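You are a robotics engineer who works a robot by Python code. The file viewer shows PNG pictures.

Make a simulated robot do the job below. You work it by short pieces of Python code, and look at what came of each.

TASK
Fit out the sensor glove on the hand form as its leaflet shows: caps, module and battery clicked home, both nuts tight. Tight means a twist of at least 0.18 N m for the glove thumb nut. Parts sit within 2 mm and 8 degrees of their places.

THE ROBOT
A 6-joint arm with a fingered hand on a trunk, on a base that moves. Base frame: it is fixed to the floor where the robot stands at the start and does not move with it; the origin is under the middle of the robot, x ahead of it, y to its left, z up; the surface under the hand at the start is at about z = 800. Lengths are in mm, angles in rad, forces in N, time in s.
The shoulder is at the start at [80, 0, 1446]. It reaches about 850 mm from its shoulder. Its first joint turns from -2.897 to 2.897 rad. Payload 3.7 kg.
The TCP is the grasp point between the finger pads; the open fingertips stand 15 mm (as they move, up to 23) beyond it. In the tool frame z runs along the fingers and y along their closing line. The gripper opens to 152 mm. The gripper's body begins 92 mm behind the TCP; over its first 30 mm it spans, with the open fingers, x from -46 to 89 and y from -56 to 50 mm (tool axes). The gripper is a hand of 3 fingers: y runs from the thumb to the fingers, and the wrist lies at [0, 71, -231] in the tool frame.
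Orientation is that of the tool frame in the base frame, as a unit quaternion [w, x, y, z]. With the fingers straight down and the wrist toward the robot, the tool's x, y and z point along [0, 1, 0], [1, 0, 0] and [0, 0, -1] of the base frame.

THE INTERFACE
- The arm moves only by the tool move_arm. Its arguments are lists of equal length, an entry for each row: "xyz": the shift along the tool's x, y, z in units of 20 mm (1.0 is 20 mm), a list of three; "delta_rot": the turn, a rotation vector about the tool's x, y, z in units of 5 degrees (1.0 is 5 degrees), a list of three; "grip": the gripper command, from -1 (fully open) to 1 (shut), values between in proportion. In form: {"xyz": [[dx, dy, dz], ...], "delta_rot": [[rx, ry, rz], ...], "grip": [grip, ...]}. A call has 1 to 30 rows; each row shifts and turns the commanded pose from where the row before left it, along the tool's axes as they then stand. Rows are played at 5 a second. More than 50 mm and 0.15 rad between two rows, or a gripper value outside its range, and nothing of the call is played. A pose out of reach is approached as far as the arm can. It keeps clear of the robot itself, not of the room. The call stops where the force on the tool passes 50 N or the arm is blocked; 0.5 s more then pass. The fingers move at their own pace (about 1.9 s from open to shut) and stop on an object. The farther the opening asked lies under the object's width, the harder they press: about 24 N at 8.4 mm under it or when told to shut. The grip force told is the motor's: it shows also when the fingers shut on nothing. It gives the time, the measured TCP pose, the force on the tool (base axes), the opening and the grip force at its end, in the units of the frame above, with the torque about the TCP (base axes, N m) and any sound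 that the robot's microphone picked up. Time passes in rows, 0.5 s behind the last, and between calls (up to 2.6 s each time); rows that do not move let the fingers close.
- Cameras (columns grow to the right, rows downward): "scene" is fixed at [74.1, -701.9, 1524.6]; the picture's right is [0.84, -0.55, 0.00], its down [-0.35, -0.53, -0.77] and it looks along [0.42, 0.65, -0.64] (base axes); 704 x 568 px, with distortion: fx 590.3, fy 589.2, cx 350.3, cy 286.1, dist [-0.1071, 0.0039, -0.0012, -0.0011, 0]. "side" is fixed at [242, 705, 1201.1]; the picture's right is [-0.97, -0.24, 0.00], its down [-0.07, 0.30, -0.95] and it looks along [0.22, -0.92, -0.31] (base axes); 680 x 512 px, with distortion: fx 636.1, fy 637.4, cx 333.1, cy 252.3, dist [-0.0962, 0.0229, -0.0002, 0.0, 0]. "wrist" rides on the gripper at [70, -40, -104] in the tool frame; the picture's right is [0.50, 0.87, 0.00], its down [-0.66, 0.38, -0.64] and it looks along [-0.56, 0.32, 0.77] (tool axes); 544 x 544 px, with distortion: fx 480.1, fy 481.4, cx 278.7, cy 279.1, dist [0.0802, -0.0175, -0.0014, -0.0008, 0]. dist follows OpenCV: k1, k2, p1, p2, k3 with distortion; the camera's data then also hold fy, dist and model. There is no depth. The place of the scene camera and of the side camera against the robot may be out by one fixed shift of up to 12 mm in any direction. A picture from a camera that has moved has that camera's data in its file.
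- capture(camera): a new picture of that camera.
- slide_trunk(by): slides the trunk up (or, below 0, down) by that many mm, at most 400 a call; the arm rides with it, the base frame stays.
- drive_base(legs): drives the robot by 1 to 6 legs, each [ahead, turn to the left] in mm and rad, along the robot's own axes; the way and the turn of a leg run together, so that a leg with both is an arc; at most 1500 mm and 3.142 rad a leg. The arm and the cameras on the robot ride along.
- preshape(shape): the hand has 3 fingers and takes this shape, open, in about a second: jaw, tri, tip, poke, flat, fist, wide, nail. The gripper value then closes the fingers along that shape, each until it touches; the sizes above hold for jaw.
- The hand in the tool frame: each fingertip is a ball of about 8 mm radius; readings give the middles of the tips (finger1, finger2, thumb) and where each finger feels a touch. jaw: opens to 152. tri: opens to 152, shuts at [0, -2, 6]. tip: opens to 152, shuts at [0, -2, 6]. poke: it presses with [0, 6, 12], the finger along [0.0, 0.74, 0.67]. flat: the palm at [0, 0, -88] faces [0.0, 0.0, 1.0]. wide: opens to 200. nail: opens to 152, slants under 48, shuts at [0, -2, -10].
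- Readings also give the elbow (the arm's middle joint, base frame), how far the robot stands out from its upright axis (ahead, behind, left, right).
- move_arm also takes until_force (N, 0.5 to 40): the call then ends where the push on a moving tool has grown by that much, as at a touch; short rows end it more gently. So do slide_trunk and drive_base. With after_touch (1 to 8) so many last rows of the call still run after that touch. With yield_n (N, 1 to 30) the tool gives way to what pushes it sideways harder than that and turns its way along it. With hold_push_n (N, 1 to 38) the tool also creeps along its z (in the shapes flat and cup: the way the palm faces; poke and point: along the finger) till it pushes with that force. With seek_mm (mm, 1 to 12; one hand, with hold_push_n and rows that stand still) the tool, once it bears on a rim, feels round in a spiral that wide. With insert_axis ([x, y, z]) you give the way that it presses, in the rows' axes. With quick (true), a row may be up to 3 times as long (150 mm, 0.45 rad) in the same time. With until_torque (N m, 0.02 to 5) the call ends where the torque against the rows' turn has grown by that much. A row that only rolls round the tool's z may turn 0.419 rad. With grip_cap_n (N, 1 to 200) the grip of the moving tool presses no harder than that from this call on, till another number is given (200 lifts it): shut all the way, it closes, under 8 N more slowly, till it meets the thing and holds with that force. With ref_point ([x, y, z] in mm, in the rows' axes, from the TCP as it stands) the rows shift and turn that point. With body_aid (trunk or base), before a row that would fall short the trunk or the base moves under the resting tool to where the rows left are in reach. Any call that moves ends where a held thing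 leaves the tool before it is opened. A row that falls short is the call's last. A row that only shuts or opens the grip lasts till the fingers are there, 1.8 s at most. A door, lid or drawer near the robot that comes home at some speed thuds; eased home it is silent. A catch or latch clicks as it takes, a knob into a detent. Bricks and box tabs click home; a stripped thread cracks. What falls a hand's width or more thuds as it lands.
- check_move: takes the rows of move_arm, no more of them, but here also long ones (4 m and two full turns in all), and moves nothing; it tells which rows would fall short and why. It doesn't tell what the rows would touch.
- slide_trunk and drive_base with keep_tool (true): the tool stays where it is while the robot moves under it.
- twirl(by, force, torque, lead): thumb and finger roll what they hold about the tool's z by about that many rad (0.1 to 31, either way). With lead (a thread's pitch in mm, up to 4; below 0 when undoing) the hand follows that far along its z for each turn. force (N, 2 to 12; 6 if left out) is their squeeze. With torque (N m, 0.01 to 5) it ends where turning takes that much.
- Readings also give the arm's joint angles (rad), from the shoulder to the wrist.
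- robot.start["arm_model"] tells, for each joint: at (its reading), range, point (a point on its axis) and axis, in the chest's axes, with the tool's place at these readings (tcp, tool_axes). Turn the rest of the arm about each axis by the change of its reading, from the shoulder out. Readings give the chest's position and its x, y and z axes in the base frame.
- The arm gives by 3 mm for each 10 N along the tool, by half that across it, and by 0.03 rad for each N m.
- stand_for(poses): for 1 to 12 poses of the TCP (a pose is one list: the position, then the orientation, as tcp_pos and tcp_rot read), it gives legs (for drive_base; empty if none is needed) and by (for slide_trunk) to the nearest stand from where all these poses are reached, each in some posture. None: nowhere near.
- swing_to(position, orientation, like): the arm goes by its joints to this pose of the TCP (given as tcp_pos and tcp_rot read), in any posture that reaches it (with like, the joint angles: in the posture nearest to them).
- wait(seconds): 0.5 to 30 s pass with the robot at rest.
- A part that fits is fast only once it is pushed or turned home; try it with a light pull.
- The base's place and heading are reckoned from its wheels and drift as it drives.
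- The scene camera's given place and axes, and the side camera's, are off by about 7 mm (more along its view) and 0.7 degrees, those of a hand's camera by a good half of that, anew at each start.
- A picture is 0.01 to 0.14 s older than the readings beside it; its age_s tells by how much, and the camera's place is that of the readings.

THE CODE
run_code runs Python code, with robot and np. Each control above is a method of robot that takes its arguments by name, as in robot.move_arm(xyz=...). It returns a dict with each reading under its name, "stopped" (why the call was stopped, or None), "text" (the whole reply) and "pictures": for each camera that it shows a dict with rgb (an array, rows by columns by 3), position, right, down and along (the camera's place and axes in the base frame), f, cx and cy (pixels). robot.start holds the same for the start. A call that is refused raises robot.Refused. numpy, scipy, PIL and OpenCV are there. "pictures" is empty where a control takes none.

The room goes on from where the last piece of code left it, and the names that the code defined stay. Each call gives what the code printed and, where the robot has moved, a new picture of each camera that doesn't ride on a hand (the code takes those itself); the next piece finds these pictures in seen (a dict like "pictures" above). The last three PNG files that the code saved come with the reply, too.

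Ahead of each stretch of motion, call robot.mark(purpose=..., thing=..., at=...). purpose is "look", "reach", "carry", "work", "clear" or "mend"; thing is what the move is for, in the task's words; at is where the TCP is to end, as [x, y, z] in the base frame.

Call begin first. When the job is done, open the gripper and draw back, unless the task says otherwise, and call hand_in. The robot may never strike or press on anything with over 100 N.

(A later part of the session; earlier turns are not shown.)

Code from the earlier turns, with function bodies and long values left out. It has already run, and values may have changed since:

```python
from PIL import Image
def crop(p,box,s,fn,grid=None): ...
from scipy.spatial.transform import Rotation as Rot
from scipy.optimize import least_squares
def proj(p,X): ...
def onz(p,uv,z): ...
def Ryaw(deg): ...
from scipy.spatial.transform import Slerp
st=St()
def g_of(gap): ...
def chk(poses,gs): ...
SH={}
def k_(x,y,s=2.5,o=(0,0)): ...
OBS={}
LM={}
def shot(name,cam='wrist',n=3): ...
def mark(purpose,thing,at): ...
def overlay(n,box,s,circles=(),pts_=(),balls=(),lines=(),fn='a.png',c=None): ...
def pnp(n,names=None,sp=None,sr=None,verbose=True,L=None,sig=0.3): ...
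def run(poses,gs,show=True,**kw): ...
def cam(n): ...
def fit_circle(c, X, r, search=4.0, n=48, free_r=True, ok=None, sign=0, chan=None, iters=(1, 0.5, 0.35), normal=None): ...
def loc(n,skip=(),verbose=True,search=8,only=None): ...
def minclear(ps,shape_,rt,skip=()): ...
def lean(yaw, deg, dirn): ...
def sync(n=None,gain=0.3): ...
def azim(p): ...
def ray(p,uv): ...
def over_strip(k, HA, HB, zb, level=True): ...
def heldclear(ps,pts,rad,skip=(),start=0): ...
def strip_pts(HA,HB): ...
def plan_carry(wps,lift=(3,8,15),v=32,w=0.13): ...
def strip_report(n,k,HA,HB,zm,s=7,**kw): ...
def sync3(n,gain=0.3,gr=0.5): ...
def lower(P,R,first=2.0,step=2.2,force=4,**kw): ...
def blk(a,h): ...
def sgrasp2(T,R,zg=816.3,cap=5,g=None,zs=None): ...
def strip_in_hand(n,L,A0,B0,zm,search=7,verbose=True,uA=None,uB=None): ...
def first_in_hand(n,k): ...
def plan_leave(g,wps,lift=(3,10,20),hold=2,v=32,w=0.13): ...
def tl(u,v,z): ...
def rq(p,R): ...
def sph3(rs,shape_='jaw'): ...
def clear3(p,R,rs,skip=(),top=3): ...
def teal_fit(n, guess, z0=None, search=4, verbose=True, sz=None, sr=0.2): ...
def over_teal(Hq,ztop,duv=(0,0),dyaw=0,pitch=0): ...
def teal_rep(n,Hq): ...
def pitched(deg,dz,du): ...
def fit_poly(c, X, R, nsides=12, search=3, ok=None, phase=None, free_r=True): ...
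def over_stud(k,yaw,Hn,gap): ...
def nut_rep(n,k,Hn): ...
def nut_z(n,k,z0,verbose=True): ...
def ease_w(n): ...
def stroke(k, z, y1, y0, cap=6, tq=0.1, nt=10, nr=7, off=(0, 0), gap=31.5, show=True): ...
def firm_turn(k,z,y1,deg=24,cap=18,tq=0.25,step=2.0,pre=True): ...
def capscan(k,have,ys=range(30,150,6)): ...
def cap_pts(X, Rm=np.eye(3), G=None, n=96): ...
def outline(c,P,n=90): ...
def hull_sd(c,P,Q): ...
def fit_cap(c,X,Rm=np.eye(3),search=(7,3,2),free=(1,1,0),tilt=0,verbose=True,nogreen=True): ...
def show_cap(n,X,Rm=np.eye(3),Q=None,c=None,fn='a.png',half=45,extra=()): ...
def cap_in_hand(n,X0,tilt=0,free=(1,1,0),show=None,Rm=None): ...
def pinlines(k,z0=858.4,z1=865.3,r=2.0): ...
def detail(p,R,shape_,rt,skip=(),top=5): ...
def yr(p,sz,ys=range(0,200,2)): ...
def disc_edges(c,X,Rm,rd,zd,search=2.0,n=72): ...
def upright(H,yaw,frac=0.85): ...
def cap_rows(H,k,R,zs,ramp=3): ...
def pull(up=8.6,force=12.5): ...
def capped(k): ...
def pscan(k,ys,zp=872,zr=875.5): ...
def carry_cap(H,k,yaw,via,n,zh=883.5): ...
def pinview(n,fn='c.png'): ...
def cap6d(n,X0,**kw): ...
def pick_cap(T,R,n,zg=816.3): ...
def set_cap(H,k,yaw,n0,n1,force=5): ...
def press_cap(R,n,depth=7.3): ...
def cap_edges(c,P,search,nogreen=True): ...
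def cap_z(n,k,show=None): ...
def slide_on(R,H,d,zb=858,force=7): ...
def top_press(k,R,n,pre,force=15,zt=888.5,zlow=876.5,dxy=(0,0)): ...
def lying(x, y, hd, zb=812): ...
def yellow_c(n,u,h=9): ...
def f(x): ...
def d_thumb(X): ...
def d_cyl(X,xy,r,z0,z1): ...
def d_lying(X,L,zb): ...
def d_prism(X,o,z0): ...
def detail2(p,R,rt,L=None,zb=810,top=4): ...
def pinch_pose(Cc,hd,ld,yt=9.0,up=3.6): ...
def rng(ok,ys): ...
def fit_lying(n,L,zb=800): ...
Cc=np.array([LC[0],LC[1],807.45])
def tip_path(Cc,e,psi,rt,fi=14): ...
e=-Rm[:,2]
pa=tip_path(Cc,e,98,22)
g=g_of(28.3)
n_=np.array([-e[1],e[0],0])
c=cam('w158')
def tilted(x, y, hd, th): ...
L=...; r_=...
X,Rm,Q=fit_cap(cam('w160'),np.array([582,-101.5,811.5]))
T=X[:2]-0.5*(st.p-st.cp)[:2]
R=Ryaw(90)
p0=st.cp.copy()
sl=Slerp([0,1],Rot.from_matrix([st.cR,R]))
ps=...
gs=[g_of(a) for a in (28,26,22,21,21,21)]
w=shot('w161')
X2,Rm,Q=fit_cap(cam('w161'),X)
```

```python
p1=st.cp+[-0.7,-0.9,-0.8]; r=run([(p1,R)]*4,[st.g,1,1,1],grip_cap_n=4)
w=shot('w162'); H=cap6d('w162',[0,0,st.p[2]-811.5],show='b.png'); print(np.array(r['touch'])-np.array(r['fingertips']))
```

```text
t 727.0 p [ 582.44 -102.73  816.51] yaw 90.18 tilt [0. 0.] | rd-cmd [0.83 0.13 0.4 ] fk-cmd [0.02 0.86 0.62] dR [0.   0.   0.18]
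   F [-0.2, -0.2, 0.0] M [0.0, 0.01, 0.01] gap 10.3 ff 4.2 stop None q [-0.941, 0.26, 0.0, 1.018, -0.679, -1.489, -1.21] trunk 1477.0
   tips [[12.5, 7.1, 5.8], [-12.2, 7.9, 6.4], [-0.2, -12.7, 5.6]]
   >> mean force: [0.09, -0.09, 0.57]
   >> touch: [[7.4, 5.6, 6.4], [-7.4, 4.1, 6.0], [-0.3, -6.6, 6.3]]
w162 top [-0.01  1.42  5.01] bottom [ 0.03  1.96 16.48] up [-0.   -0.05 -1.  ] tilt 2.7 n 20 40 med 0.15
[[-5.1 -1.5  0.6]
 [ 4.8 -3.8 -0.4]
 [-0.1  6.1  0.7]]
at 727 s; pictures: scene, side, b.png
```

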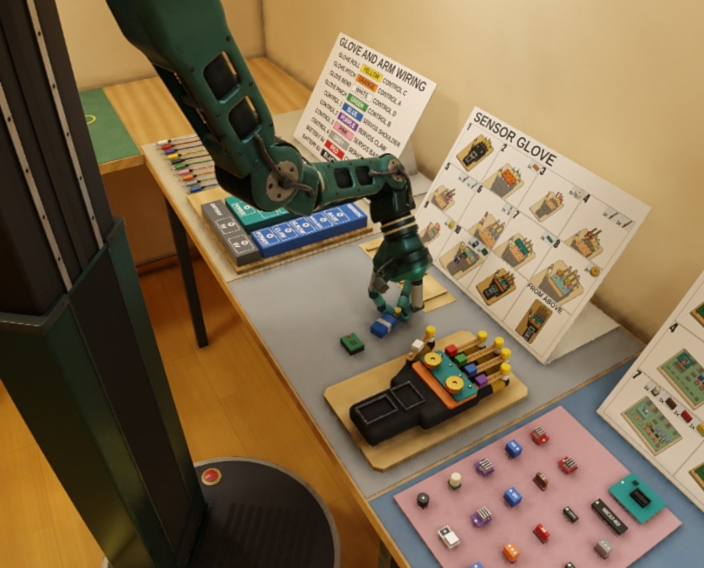

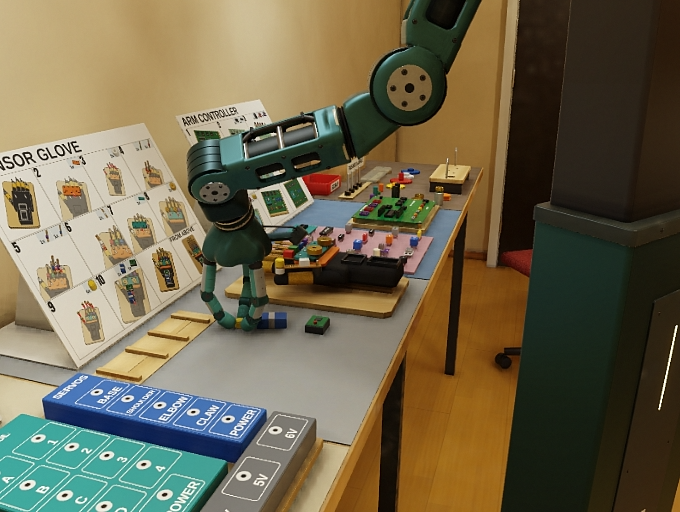

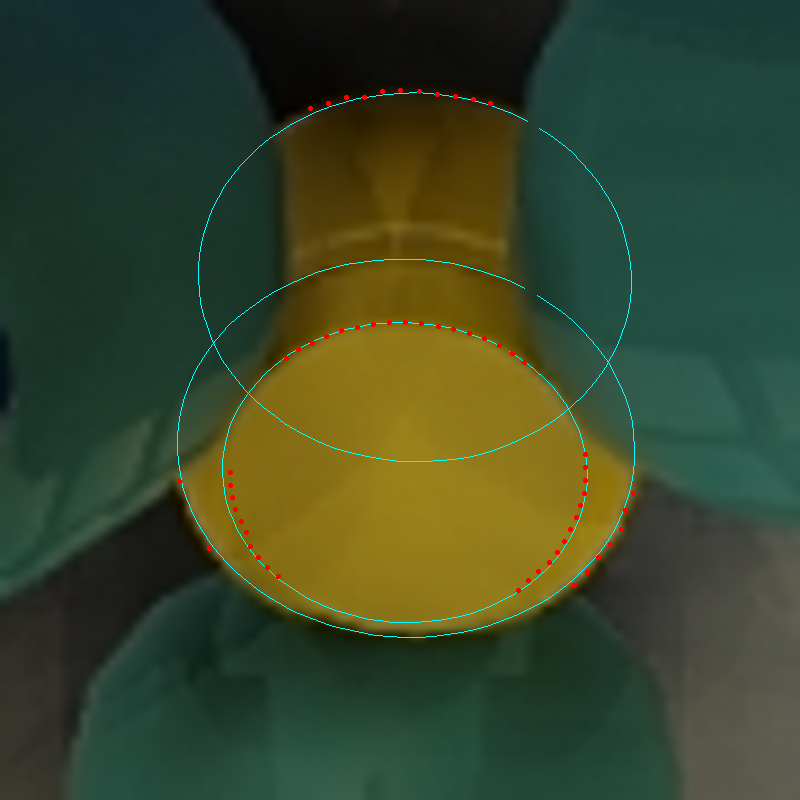

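```python
k='thumbbase'; Rp=lean(146.5,4,142); tgt=np.r_[LM[k][:2],882.5]-Rp@H[2]; mark('carry','cap',tgt-[0,0,19])
ps,gs=plan_carry([((560,-135,862),lean(108,1,142),1),((520,-195,897),lean(134,3,142),1),(tgt,Rp,1)],lift=(3,9,17),v=24,w=0.12)
t=chk(ps,gs).split('\n')[0]; mc=minclear(ps[2:],'jaw',13.5,()); print(t,mc,len(ps),min(heldclear(ps,H[2][None],7.5,start=3)))
if t.startswith('every') and mc[0][0]>3:
    r=run(ps,gs); w=shot('w163'); loc('w163'); crop(w,(0,0,544,544),1.8,'a.png'); H=cap6d('w163',H[0],show='b.png'); pinview('w163'); print(H)
```

```text
every row is in reach ((3.9, 'batt'), 0) 14 (7.9, 'b_white')
t 730.3 p [ 501.63 -239.6   899.18] yaw 146.29 tilt [-2.53 -3.8 ] | rd-cmd [ 0.92 -1.19 -0.47] fk-cmd [ 1.04 -0.47  0.69] dR [-0.06 -0.65 -0.2 ]
   F [0.2, 0.7, -0.3] M [0.02, 0.0, -0.01] gap 10.2 ff 3.2 stop None q [-0.346, -0.253, 0.0, 1.904, -0.199, -0.895, -2.857] trunk 1477.0
   tips [[12.5, 7.1, 5.8], [-12.2, 7.9, 6.4], [-0.2, -12.7, 5.6]]
   >> touch: [[5.7, 3.8, 5.8], [-6.4, 4.0, 7.1], [0.4, -5.8, 6.3]]
w163 pose [ 501.1  -239.79  898.4 ] yaw 146.20 d [-0.53 -0.18 -0.79] [ 0.02  0.02 -0.08] | ep-cmd [ 0.45 -1.01 -0.68] rms 0.30 []
   used ['gp1', 'gp2']
w163 top [-0.1   1.5   5.01] bottom [-0.16  2.   16.48] up [ 0.01 -0.04 -1.  ] tilt 2.5 n 25 39 med 0.17
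(array([-0.1 ,  1.5 ,  5.01]), array([[ 1.  ,  0.  , -0.01],
       [-0.  , -1.  , -0.07],
       [-0.01,  0.07, -1.  ]]), array([ 0.01,  2.29, 16.46]))
at 730 s; pictures: scene, side, a.png, b.png, c.png
```

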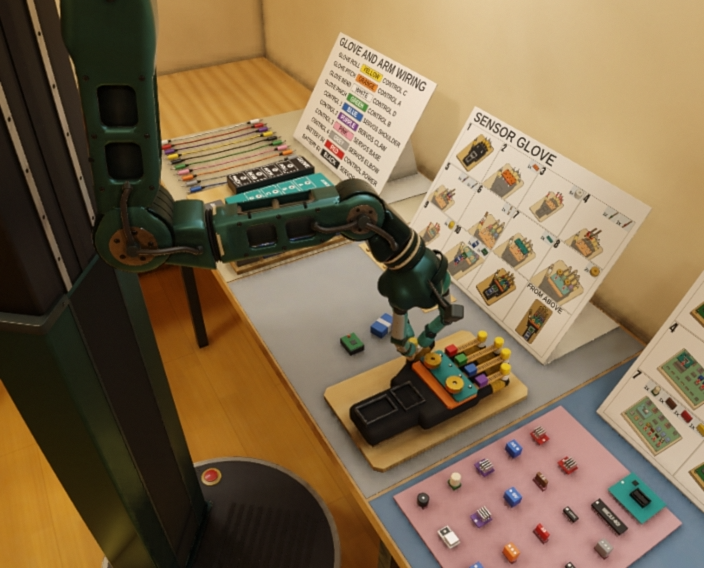

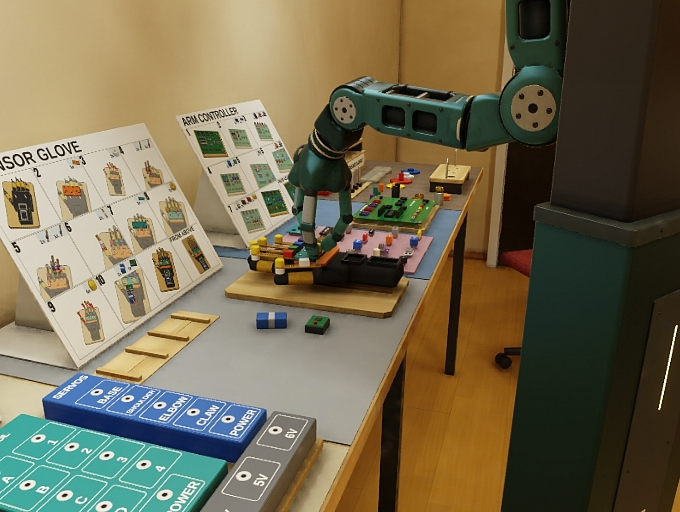

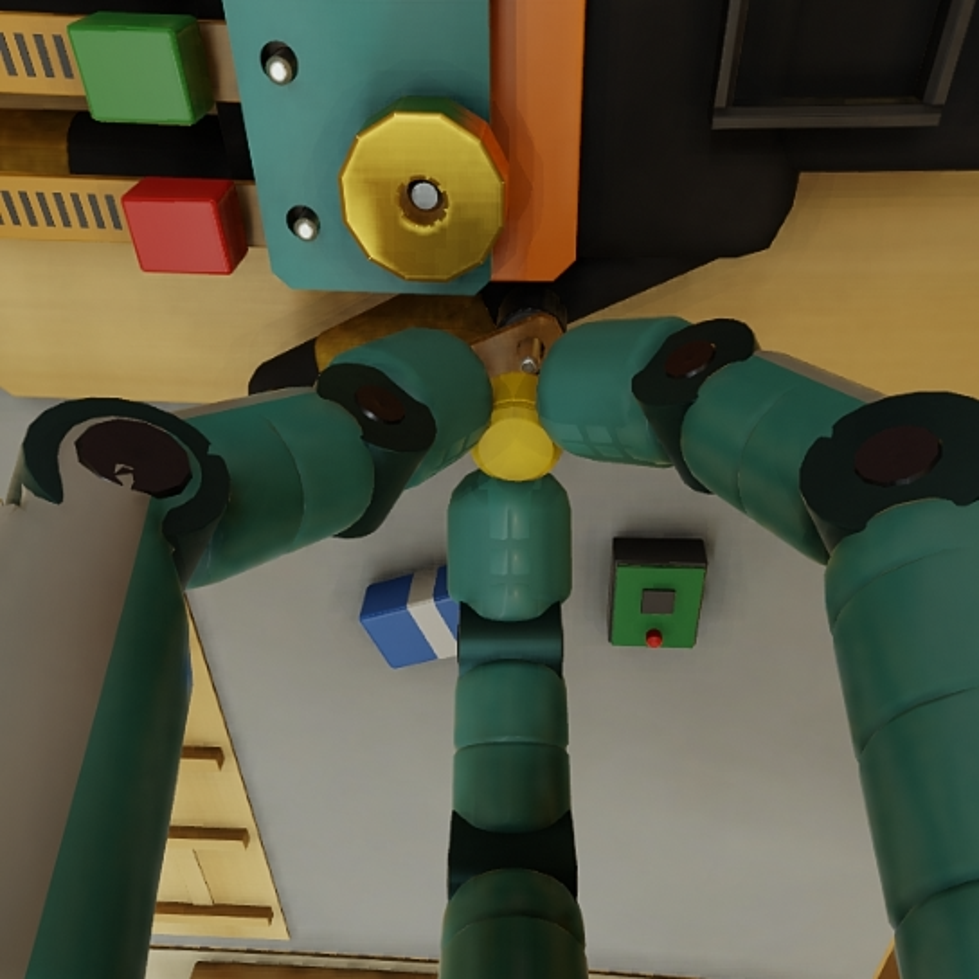

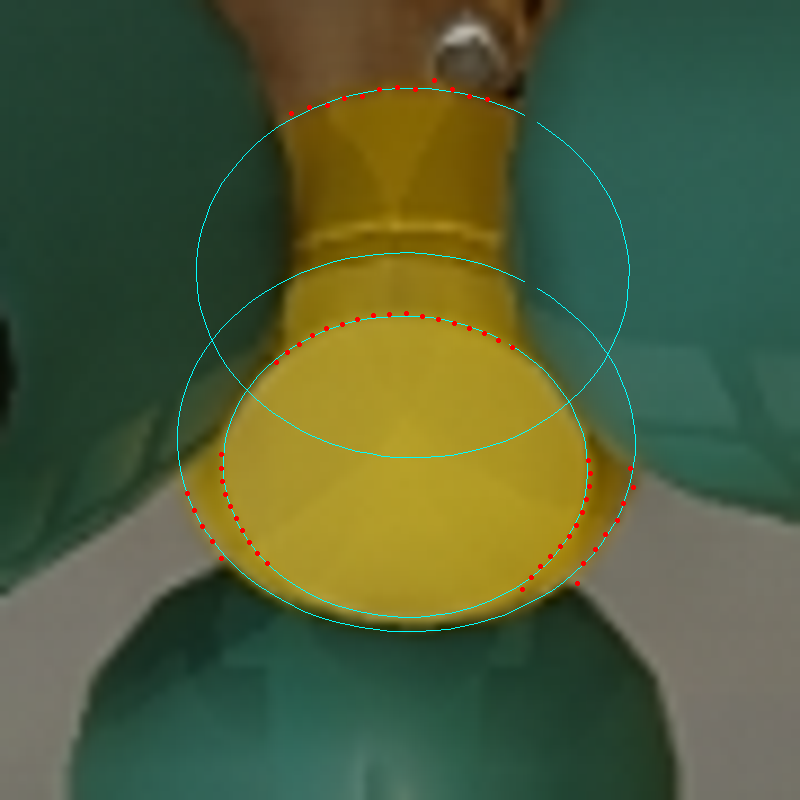

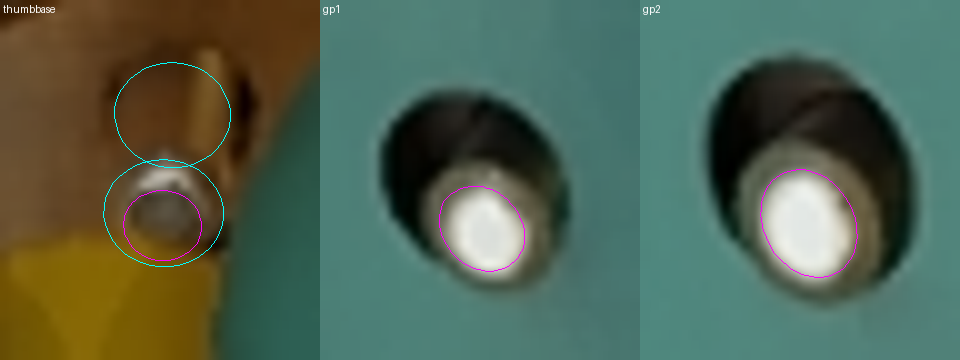

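```python
import inspect
c=cam('w163'); u=proj(c,LM['thumbbase'])[0].round()
print(u, proj(c,LM['studA']), proj(c,LM['studB']), {k:OBS[k]['w163'] for k in OBS if 'w163' in OBS[k]})
pinview('w163','c.png')
Image.fromarray(SH['w163']['rgb']).resize((1088,1088),Image.LANCZOS).save('a.png')
```

```text
[293. 205.] [[235.32 111.39]] [[ 216.6  -165.12]] {'gp1': (np.float64(169.11875338537845), np.float64(127.53048867818839)), 'gp2': (np.float64(154.00715950233314), np.float64(38.80565552113027))}
at 730 s; pictures: c.png, a.png
```

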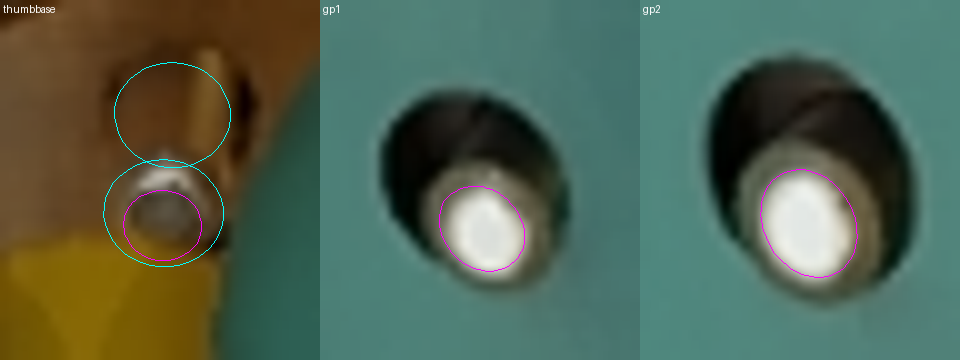

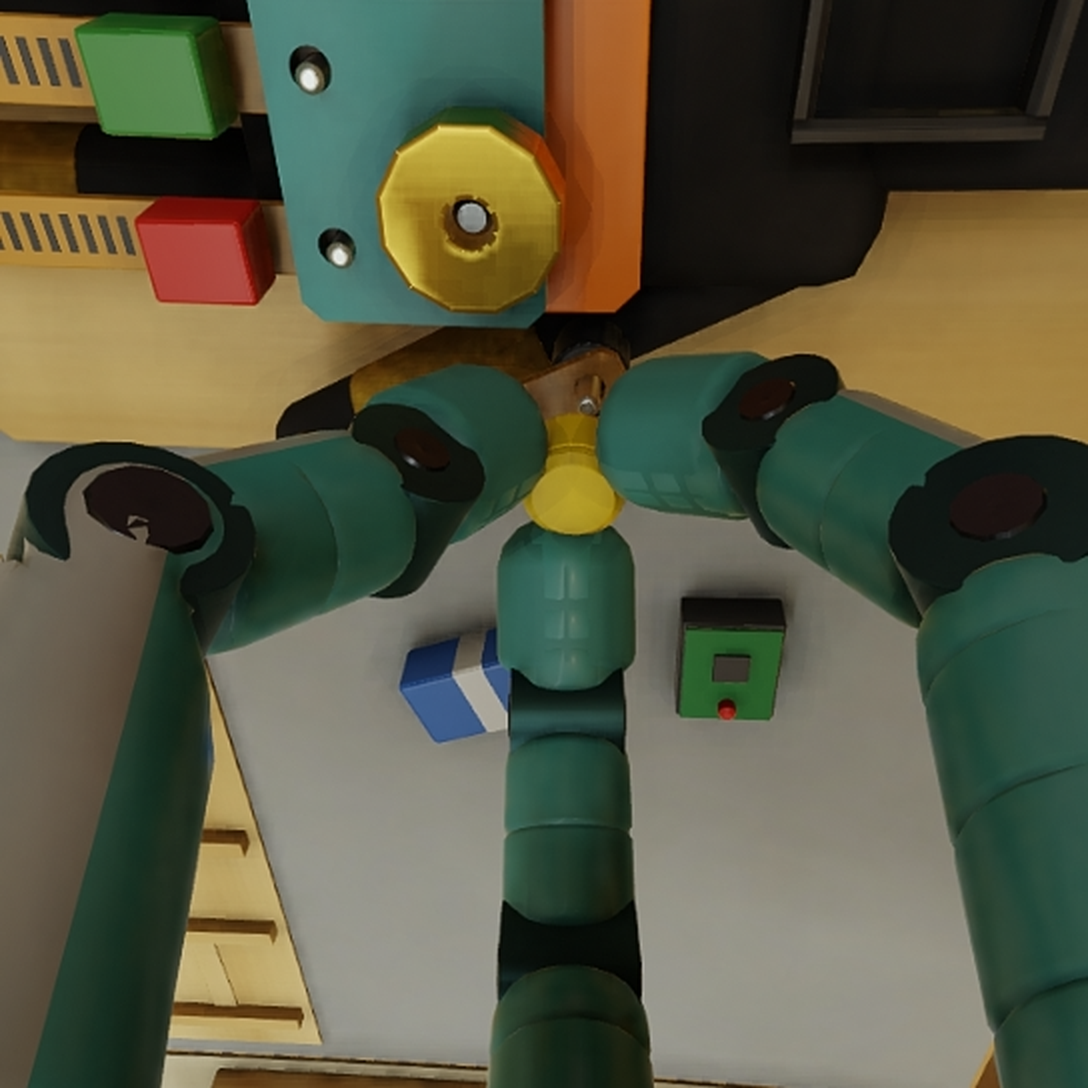

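```python
c=cam('w163'); u=proj(c,LM['thumbbase'])[0].round()
OBS['thumbbase']['w163']=k_(164,209,10,(u[0]-16,u[1]-22))
t=fit_circle(c,LM['studA'],2.0,search=4.5,n=32); print(t)
OBS['studA']['w163']=tuple(t[0])
pnp('w163',names=['gp1','gp2','thumbbase','studA'],sp=0.7)
im1=overlay('w163',(262,170,322,280),9,circles=[(LM['thumbbase'],1.3)],lines=pinlines('thumbbase'),fn=None)
im2=overlay('w163',(210,85,260,135),9,circles=[(LM['studA'],2.0)],fn=None)
W=Image.new('RGB',(1000,990)); W.paste(im1,(0,0)); W.paste(im2,(545,0)); W.save('a.png')
p=SH['w163']; print('cap bottom world',p['ep']+p['eR']@H[2], LM['thumbbase'])
```

```text
(array([235.53, 108.52]), array([ 513.33, -272.93,  873.67]), np.float64(1.9732359907713124), np.float64(1.0))
w163 pose [ 501.13 -239.7   899.22] yaw 146.02 d [-0.5  -0.1   0.03] [-0.    0.11 -0.27] | ep-cmd [ 0.48 -0.93  0.14] rms 0.75 [('gp1', [-0.1, -0.9]), ('studA', [-0.2, 1.8])]
cap bottom world [ 500.28 -239.16  882.63] [ 499.56 -238.41  866.12]
at 730 s; pictures: a.png
```

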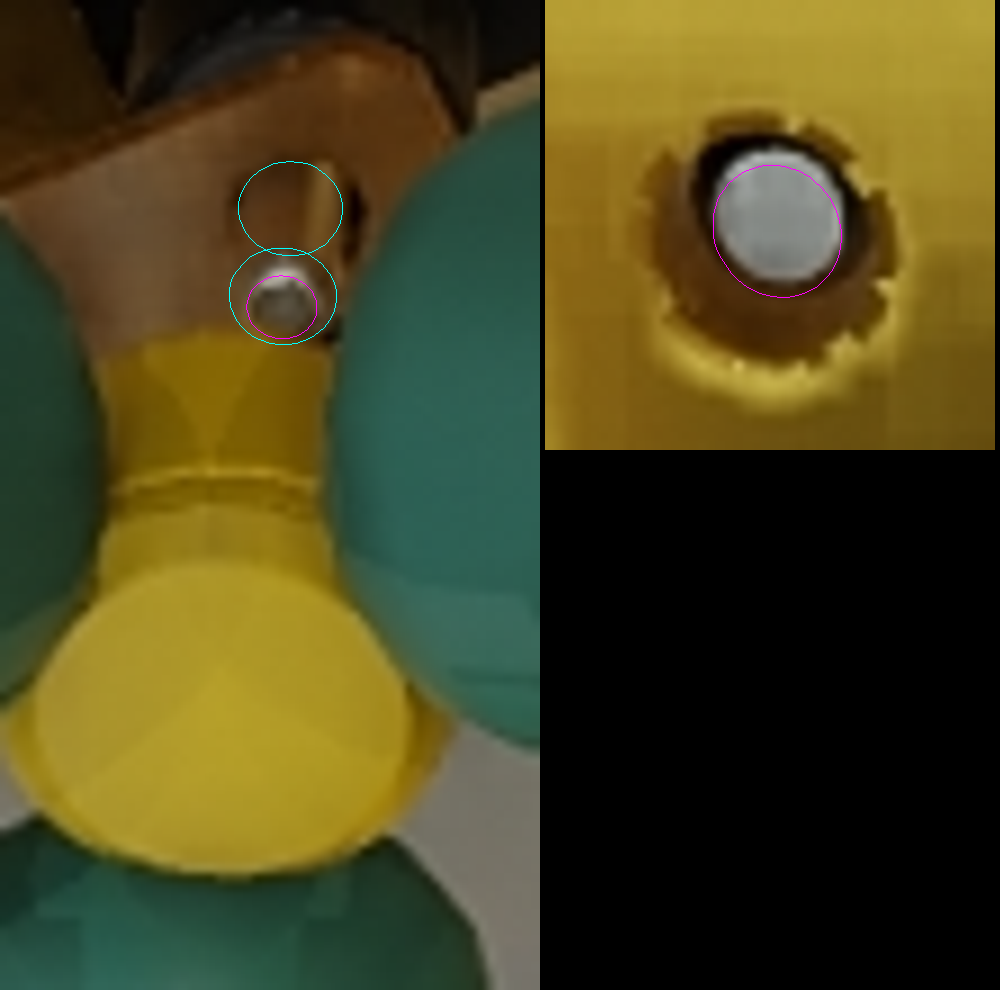

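```python
del OBS['studA']['w163']
pnp('w163',names=['gp1','gp2','thumbbase'],sp=0.7)
p=SH['w163']; print('cap bottom world',p['ep']+p['eR']@H[2], LM['thumbbase'], 'axis',p['eR']@H[1][:,2])
print(onz(cam('w163'),OBS['thumbbase']['w163'],866.1))
```

```text
w163 pose [ 501.08 -239.82  899.11] yaw 146.05 d [-0.55 -0.22 -0.08] [ 0.06  0.08 -0.24] | ep-cmd [ 0.43 -1.05  0.03] rms 0.42 []
cap bottom world [ 500.24 -239.27  882.52] [ 499.56 -238.41  866.12] axis [-0.    0.01  1.  ]
[ 499.48 -238.64  866.1 ]
at 730 s; pictures: none, as the robot has not moved
```

```python
H2=cap6d('w163',H[0]); print(H[2])
sync3('w163'); print(st.cp, st.cp+st.cR@H2[2])
H=H2
ps=cap_rows(H,'thumbbase',Rp,(879,875,871.5,868.8,867,865.3,863.6,862.6))
print(chk(ps,[1]*len(ps)).split('\n')[0],detail(*ps[-1],'jaw',13,skip=('pin_thumbbase',),top=4))
for p_,R_ in ps: print(p_)
```

```text
w163 top [-0.1   1.5   5.01] bottom [-0.16  2.   16.48] up [ 0.01 -0.04 -1.  ] tilt 2.5 n 25 39 med 0.17
[ 0.01  2.29 16.46]
seen-aim [ 0.84 -1.07  0.19]
[ 500.49 -239.07  898.98] [ 499.57 -238.52  882.39]
every row is in reach [(-1.2, 'b_white', 7), (-0.0, 'nutA', 15), (1.1, 'teal', 14), (5.7, 's_white', 7)]
[ 500.51 -239.01  895.58]
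[ 500.54 -238.95  891.58]
[ 500.57 -238.95  888.08]
[ 500.57 -238.95  885.38]
[ 500.57 -238.95  883.58]
[ 500.57 -238.95  881.88]
[ 500.57 -238.95  880.18]
[ 500.57 -238.95  879.18]
at 730 s; pictures: scene, side
```

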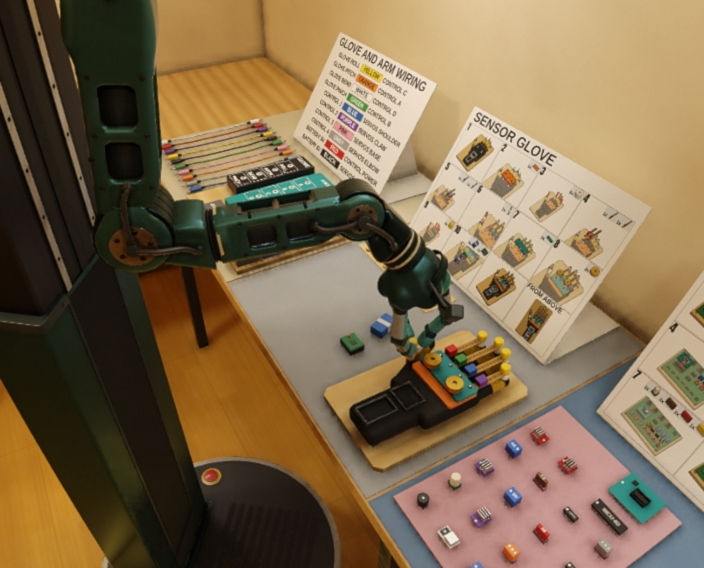

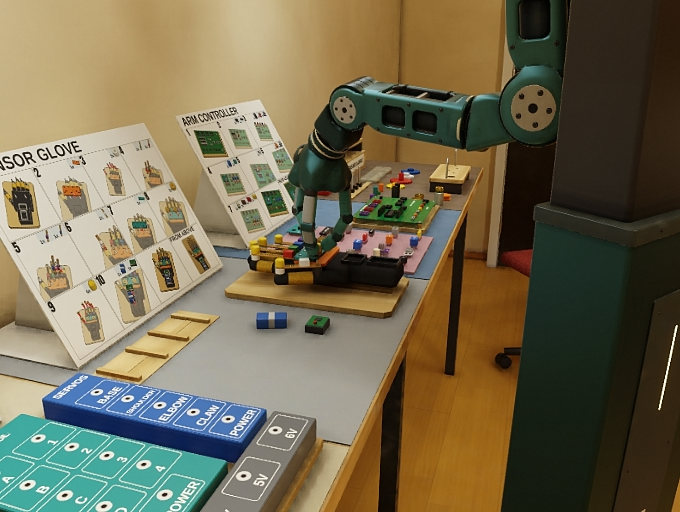

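```python
mark('carry','cap',ps[-1][0])
r=run(ps,[1]*len(ps),until_force=4)
w=shot('w164'); loc('w164'); H3=cap6d('w164',H[0]); b=w['ep']+w['eR']@H3[2]; print('cap bottom',b,'off pin',(b-LM['thumbbase'])[:2])
crop(w,(100,50,460,410),2.8,'a.png')
```

```text
t 732.4 p [ 501.27 -237.96  878.88] yaw 146.41 tilt [-2.65 -3.08] | rd-cmd [ 1.12  0.79 -1.18] fk-cmd [0.28 1.19 0.58] dR [-0.18  0.06 -0.12]
   F [-0.4, -0.7, -0.4] M [-0.02, -0.01, 0.01] gap 9.8 ff 3.6 stop None q [-0.358, -0.244, 0.0, 1.824, -0.227, -0.84, -2.824] trunk 1477.0
   tips [[12.5, 7.1, 5.8], [-12.2, 7.9, 6.4], [-0.2, -12.7, 5.6]]
   >> touch: [[6.0, 4.7, 5.7], [-7.3, 3.5, 6.1], [-0.3, -6.5, 7.3]]
w164 pose [ 500.63 -238.37  878.18] yaw 146.33 d [-0.64 -0.41 -0.7 ] [ 0.02  0.01 -0.08] | ep-cmd [ 0.06  0.58 -1.  ] rms 0.19 []
   used ['gp1', 'gp2']
w164 top [0.11 1.38 5.01] bottom [-0.19  1.94 16.47] up [ 0.03 -0.05 -1.  ] tilt 3.1 n 13 37 med 0.15
cap bottom [ 499.66 -237.88  861.6 ] off pin [0.1  0.52]
at 732 s; pictures: scene, side, a.png
```

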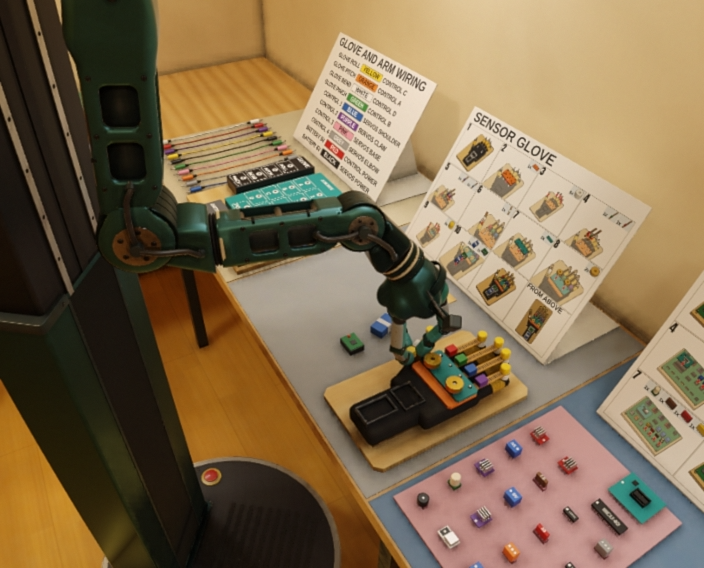

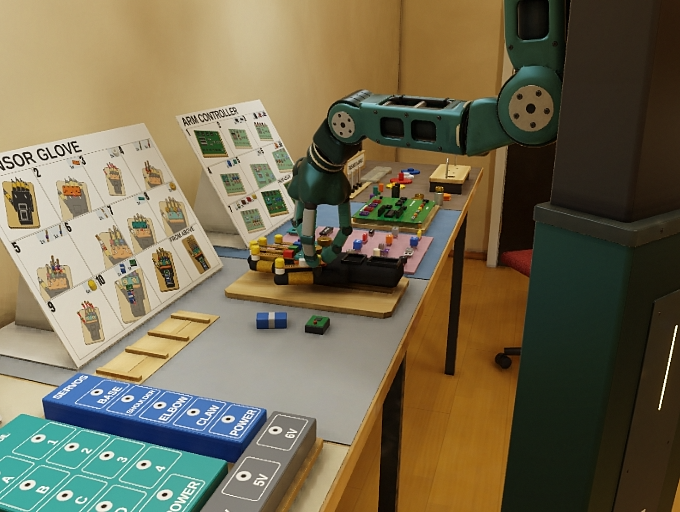

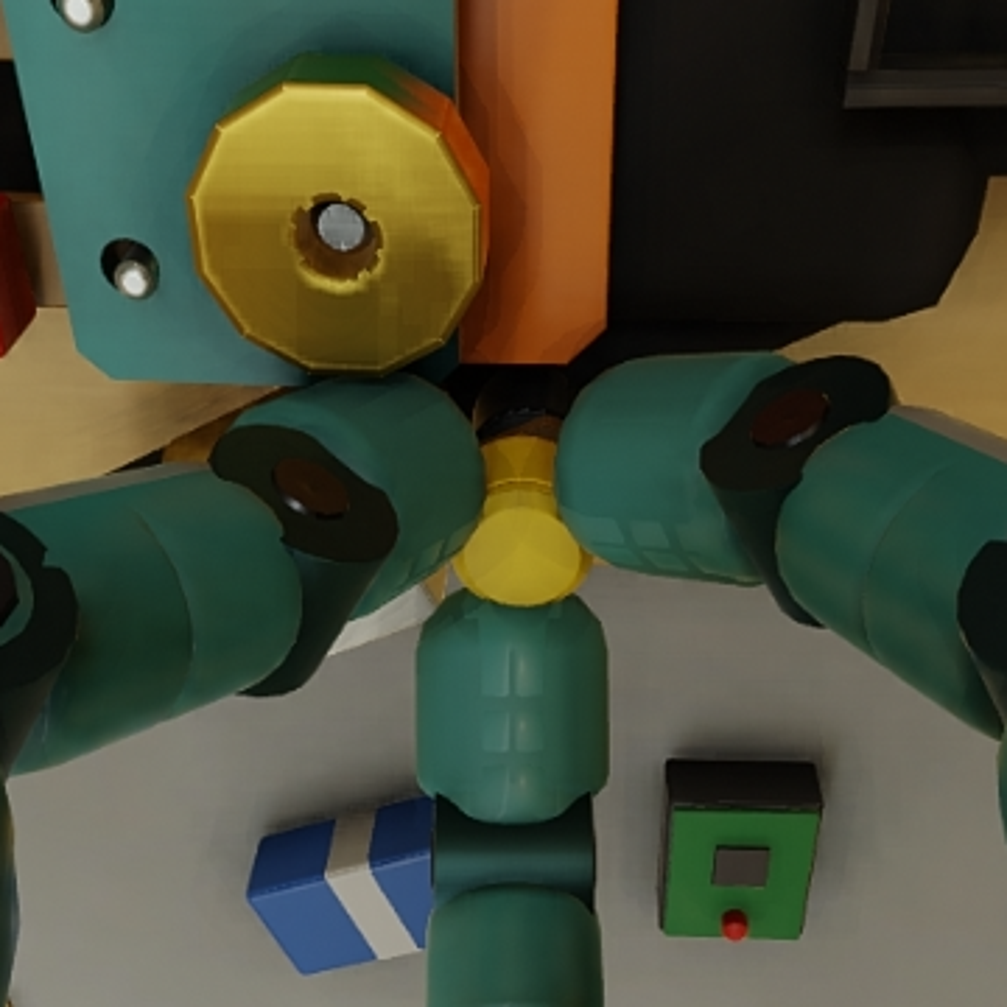

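```python
p=SH['w164']
for r_ in (13,15,16,17,18):
    for dz in (0,2,4):
        print(r_,dz,detail(p['ep']+[0,0,dz],p['eR'],'jaw',r_,skip=('pin_thumbbase',),top=4))
print(g_of(16),g_of(18),g_of(20))
```

```text
13 0 [(-1.5, 'b_white', 14), (-0.1, 'nutA', 15), (0.4, 'teal', 14), (4.9, 's_white', 7)]
13 2 [(-0.6, 'b_white', 7), (0.9, 'nutA', 15), (2.2, 'teal', 14), (6.7, 's_white', 7)]
13 4 [(0.5, 'b_white', 7), (2.2, 'nutA', 15), (4.1, 'teal', 14), (8.6, 's_white', 7)]
15 0 [(-0.6, 'b_white', 7), (-0.6, 'nutA', 15), (0.1, 'teal', 14), (5.4, 'orange', 0)]
15 2 [(0.1, 'b_white', 7), (0.5, 'nutA', 15), (2.0, 'teal', 14), (7.3, 'orange', 0)]
15 4 [(1.2, 'b_white', 7), (1.6, 'nutA', 14), (4.0, 'teal', 14), (9.2, 'orange', 0)]
16 0 [(-0.7, 'nutA', 15), (-0.0, 'b_white', 7), (0.0, 'teal', 14), (5.6, 'orange', 0)]
16 2 [(0.4, 'nutA', 15), (0.6, 'b_white', 7), (2.0, 'teal', 14), (7.5, 'orange', 0)]
16 4 [(1.1, 'nutA', 14), (1.6, 'b_white', 7), (3.9, 'teal', 14), (9.3, 'orange', 0)]
17 0 [(-0.9, 'nutA', 15), (-0.0, 'teal', 14), (0.6, 'b_white', 7), (5.9, 'orange', 0)]
17 2 [(0.3, 'nutA', 15), (1.2, 'b_white', 7), (1.9, 'teal', 14), (7.7, 'orange', 0)]
17 4 [(0.7, 'nutA', 14), (2.1, 'b_white', 7), (3.9, 'teal', 14), (9.5, 'orange', 0)]
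18 0 [(-0.9, 'nutA', 15), (-0.1, 'teal', 14), (1.3, 'b_white', 7), (6.2, 'orange', 0)]
18 2 [(0.2, 'nutA', 14), (1.8, 'b_white', 7), (1.9, 'teal', 14), (7.9, 'orange', 0)]
18 4 [(0.2, 'nutA', 14), (2.7, 'b_white', 7), (3.9, 'teal', 14), (9.7, 'orange', 0)]
0.7894736842105263 0.7631578947368421 0.736842105263158
at 732 s; pictures: none, as the robot has not moved
```

```python
g=g_of(19); p0=st.cp.copy(); Rq_=st.cR.copy()
top=np.r_[LM['thumbbase'][:2],890.5]
mark('clear','cap',top)
ps=[(p0,Rq_)]*4+[(p0+[0,0,2],Rq_),(p0+[0,0,6],Rq_),(np.r_[p0[:2],890.5],Rq_)]
r=run(ps,[g]*len(ps),until_force=6)
w=shot('w165'); loc('w165'); cap_z('w165','thumbbase')
crop(w,(100,50,460,410),2.8,'a.png')
```

```text
t 734.8 p [ 500.43 -238.91  891.52] yaw 146.41 tilt [-2.65 -3.08] | rd-cmd [-0.39  0.11  0.6 ] fk-cmd [ 0.11 -0.02  1.44] dR [-0.18  0.06 -0.12]
   F [-0.4, 0.2, 0.4] M [-0.01, 0.04, -0.01] gap 19.0 ff 0.1 stop None q [-0.353, -0.248, 0.0, 1.873, -0.215, -0.881, -2.843] trunk 1477.0
   tips [[16.1, 8.9, 5.5], [-15.4, 8.9, 5.3], [0.0, -18.8, 6.5]]
w165 pose [ 500.11 -239.57  890.6 ] yaw 146.34 d [-0.32 -0.66 -0.92] [ 0.01  0.02 -0.07] | ep-cmd [-0.46 -0.62  0.1 ] rms 0.20 []
   used ['gp1', 'gp2']
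w165 thumbbase top z 870.47 n 33 rms 0.56
at 735 s; pictures: scene, side, a.png
```

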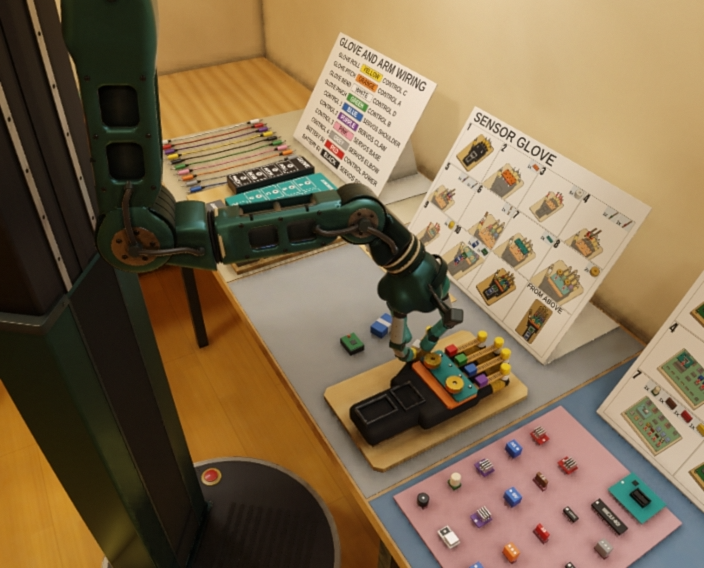

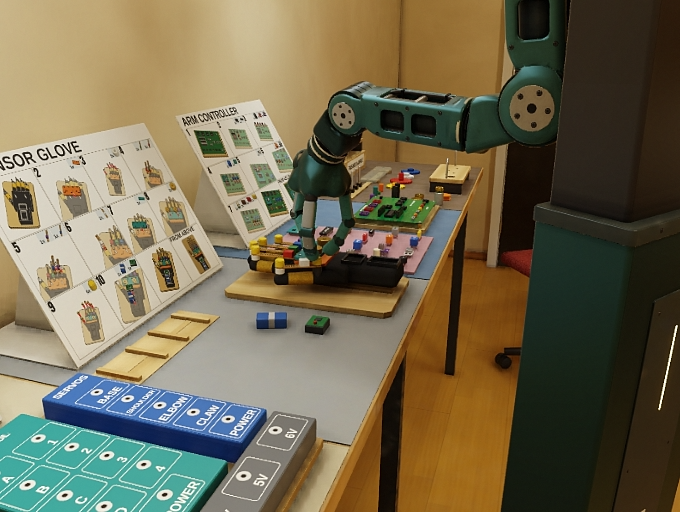

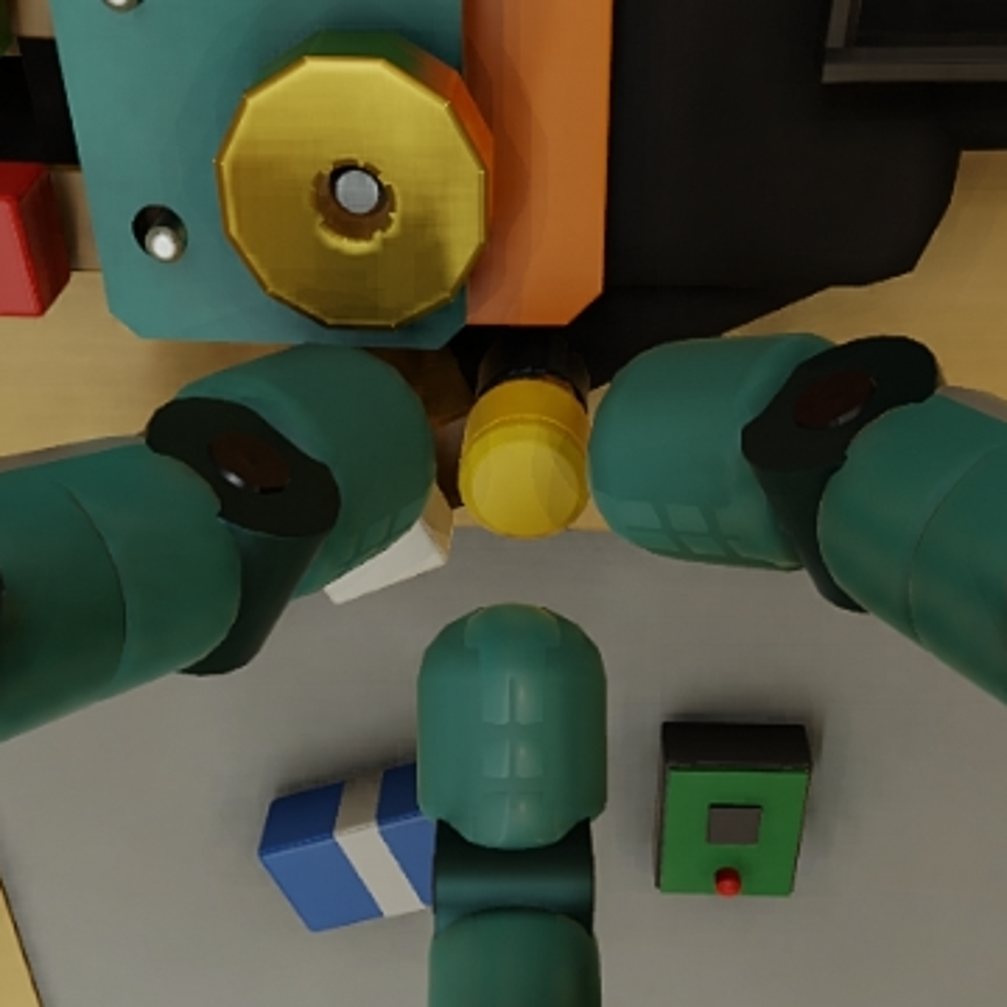

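```python
sync3('w165'); R_=Rp.copy()
off=R_@np.array([0,-0.3,9.0])
base=np.r_[LM['thumbbase'][:2]-off[:2],0]
print(detail(base+[0,0,883],R_,'jaw',8,skip=('pin_thumbbase',),top=3))
mark('work','cap',base+[0,0,882])
ps=[(base+[0,0,890.5],R_)]*2+[(base+[0,0,z],R_) for z in (889,887.3,885.8,884.5,883.3,882.1,880.9,879.7,878.5)]
r=run(ps,[1]*len(ps),until_force=14,grip_cap_n=14)
w=shot('w166'); crop(w,(100,50,460,410),2.8,'a.png')
```

```text
seen-aim [-0.39 -0.82  0.35]
[(1.9, 'b_white', 14), (4.6, 'nutA', 15), (5.7, 'teal', 14)]
t 737.5 p [ 498.9  -236.66  886.8 ] yaw 146.41 tilt [-2.65 -3.08] | rd-cmd [-0.4   1.33  8.6 ] fk-cmd [0.57 1.06 8.  ] dR [-0.18  0.06 -0.12]
   F [-1.6, 0.6, 2.5] M [-0.01, 0.01, 0.02] gap 0.1 ff 13.8 stop stopped in row 11: the force on the tool changed by as much as was asked; the commanded pose now lies on the row's line, as far along as the tool got q [-0.36, -0.251, 0.0, 1.857, -0.223, -0.866, -2.831] trunk 1476.6
   tips [[6.9, 4.3, 6.9], [-7.4, 4.0, 6.8], [-0.1, -6.2, 7.2]]
   >> touch: [[3.7, 1.8, 11.9], -, -]
   >> heard: snap
   >> stopped in row 11: the force on the tool changed by as much as was asked; the commanded pose now lies on the row's line, as far along as the tool got
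   (resync)
at 738 s; pictures: scene, side, a.png
```

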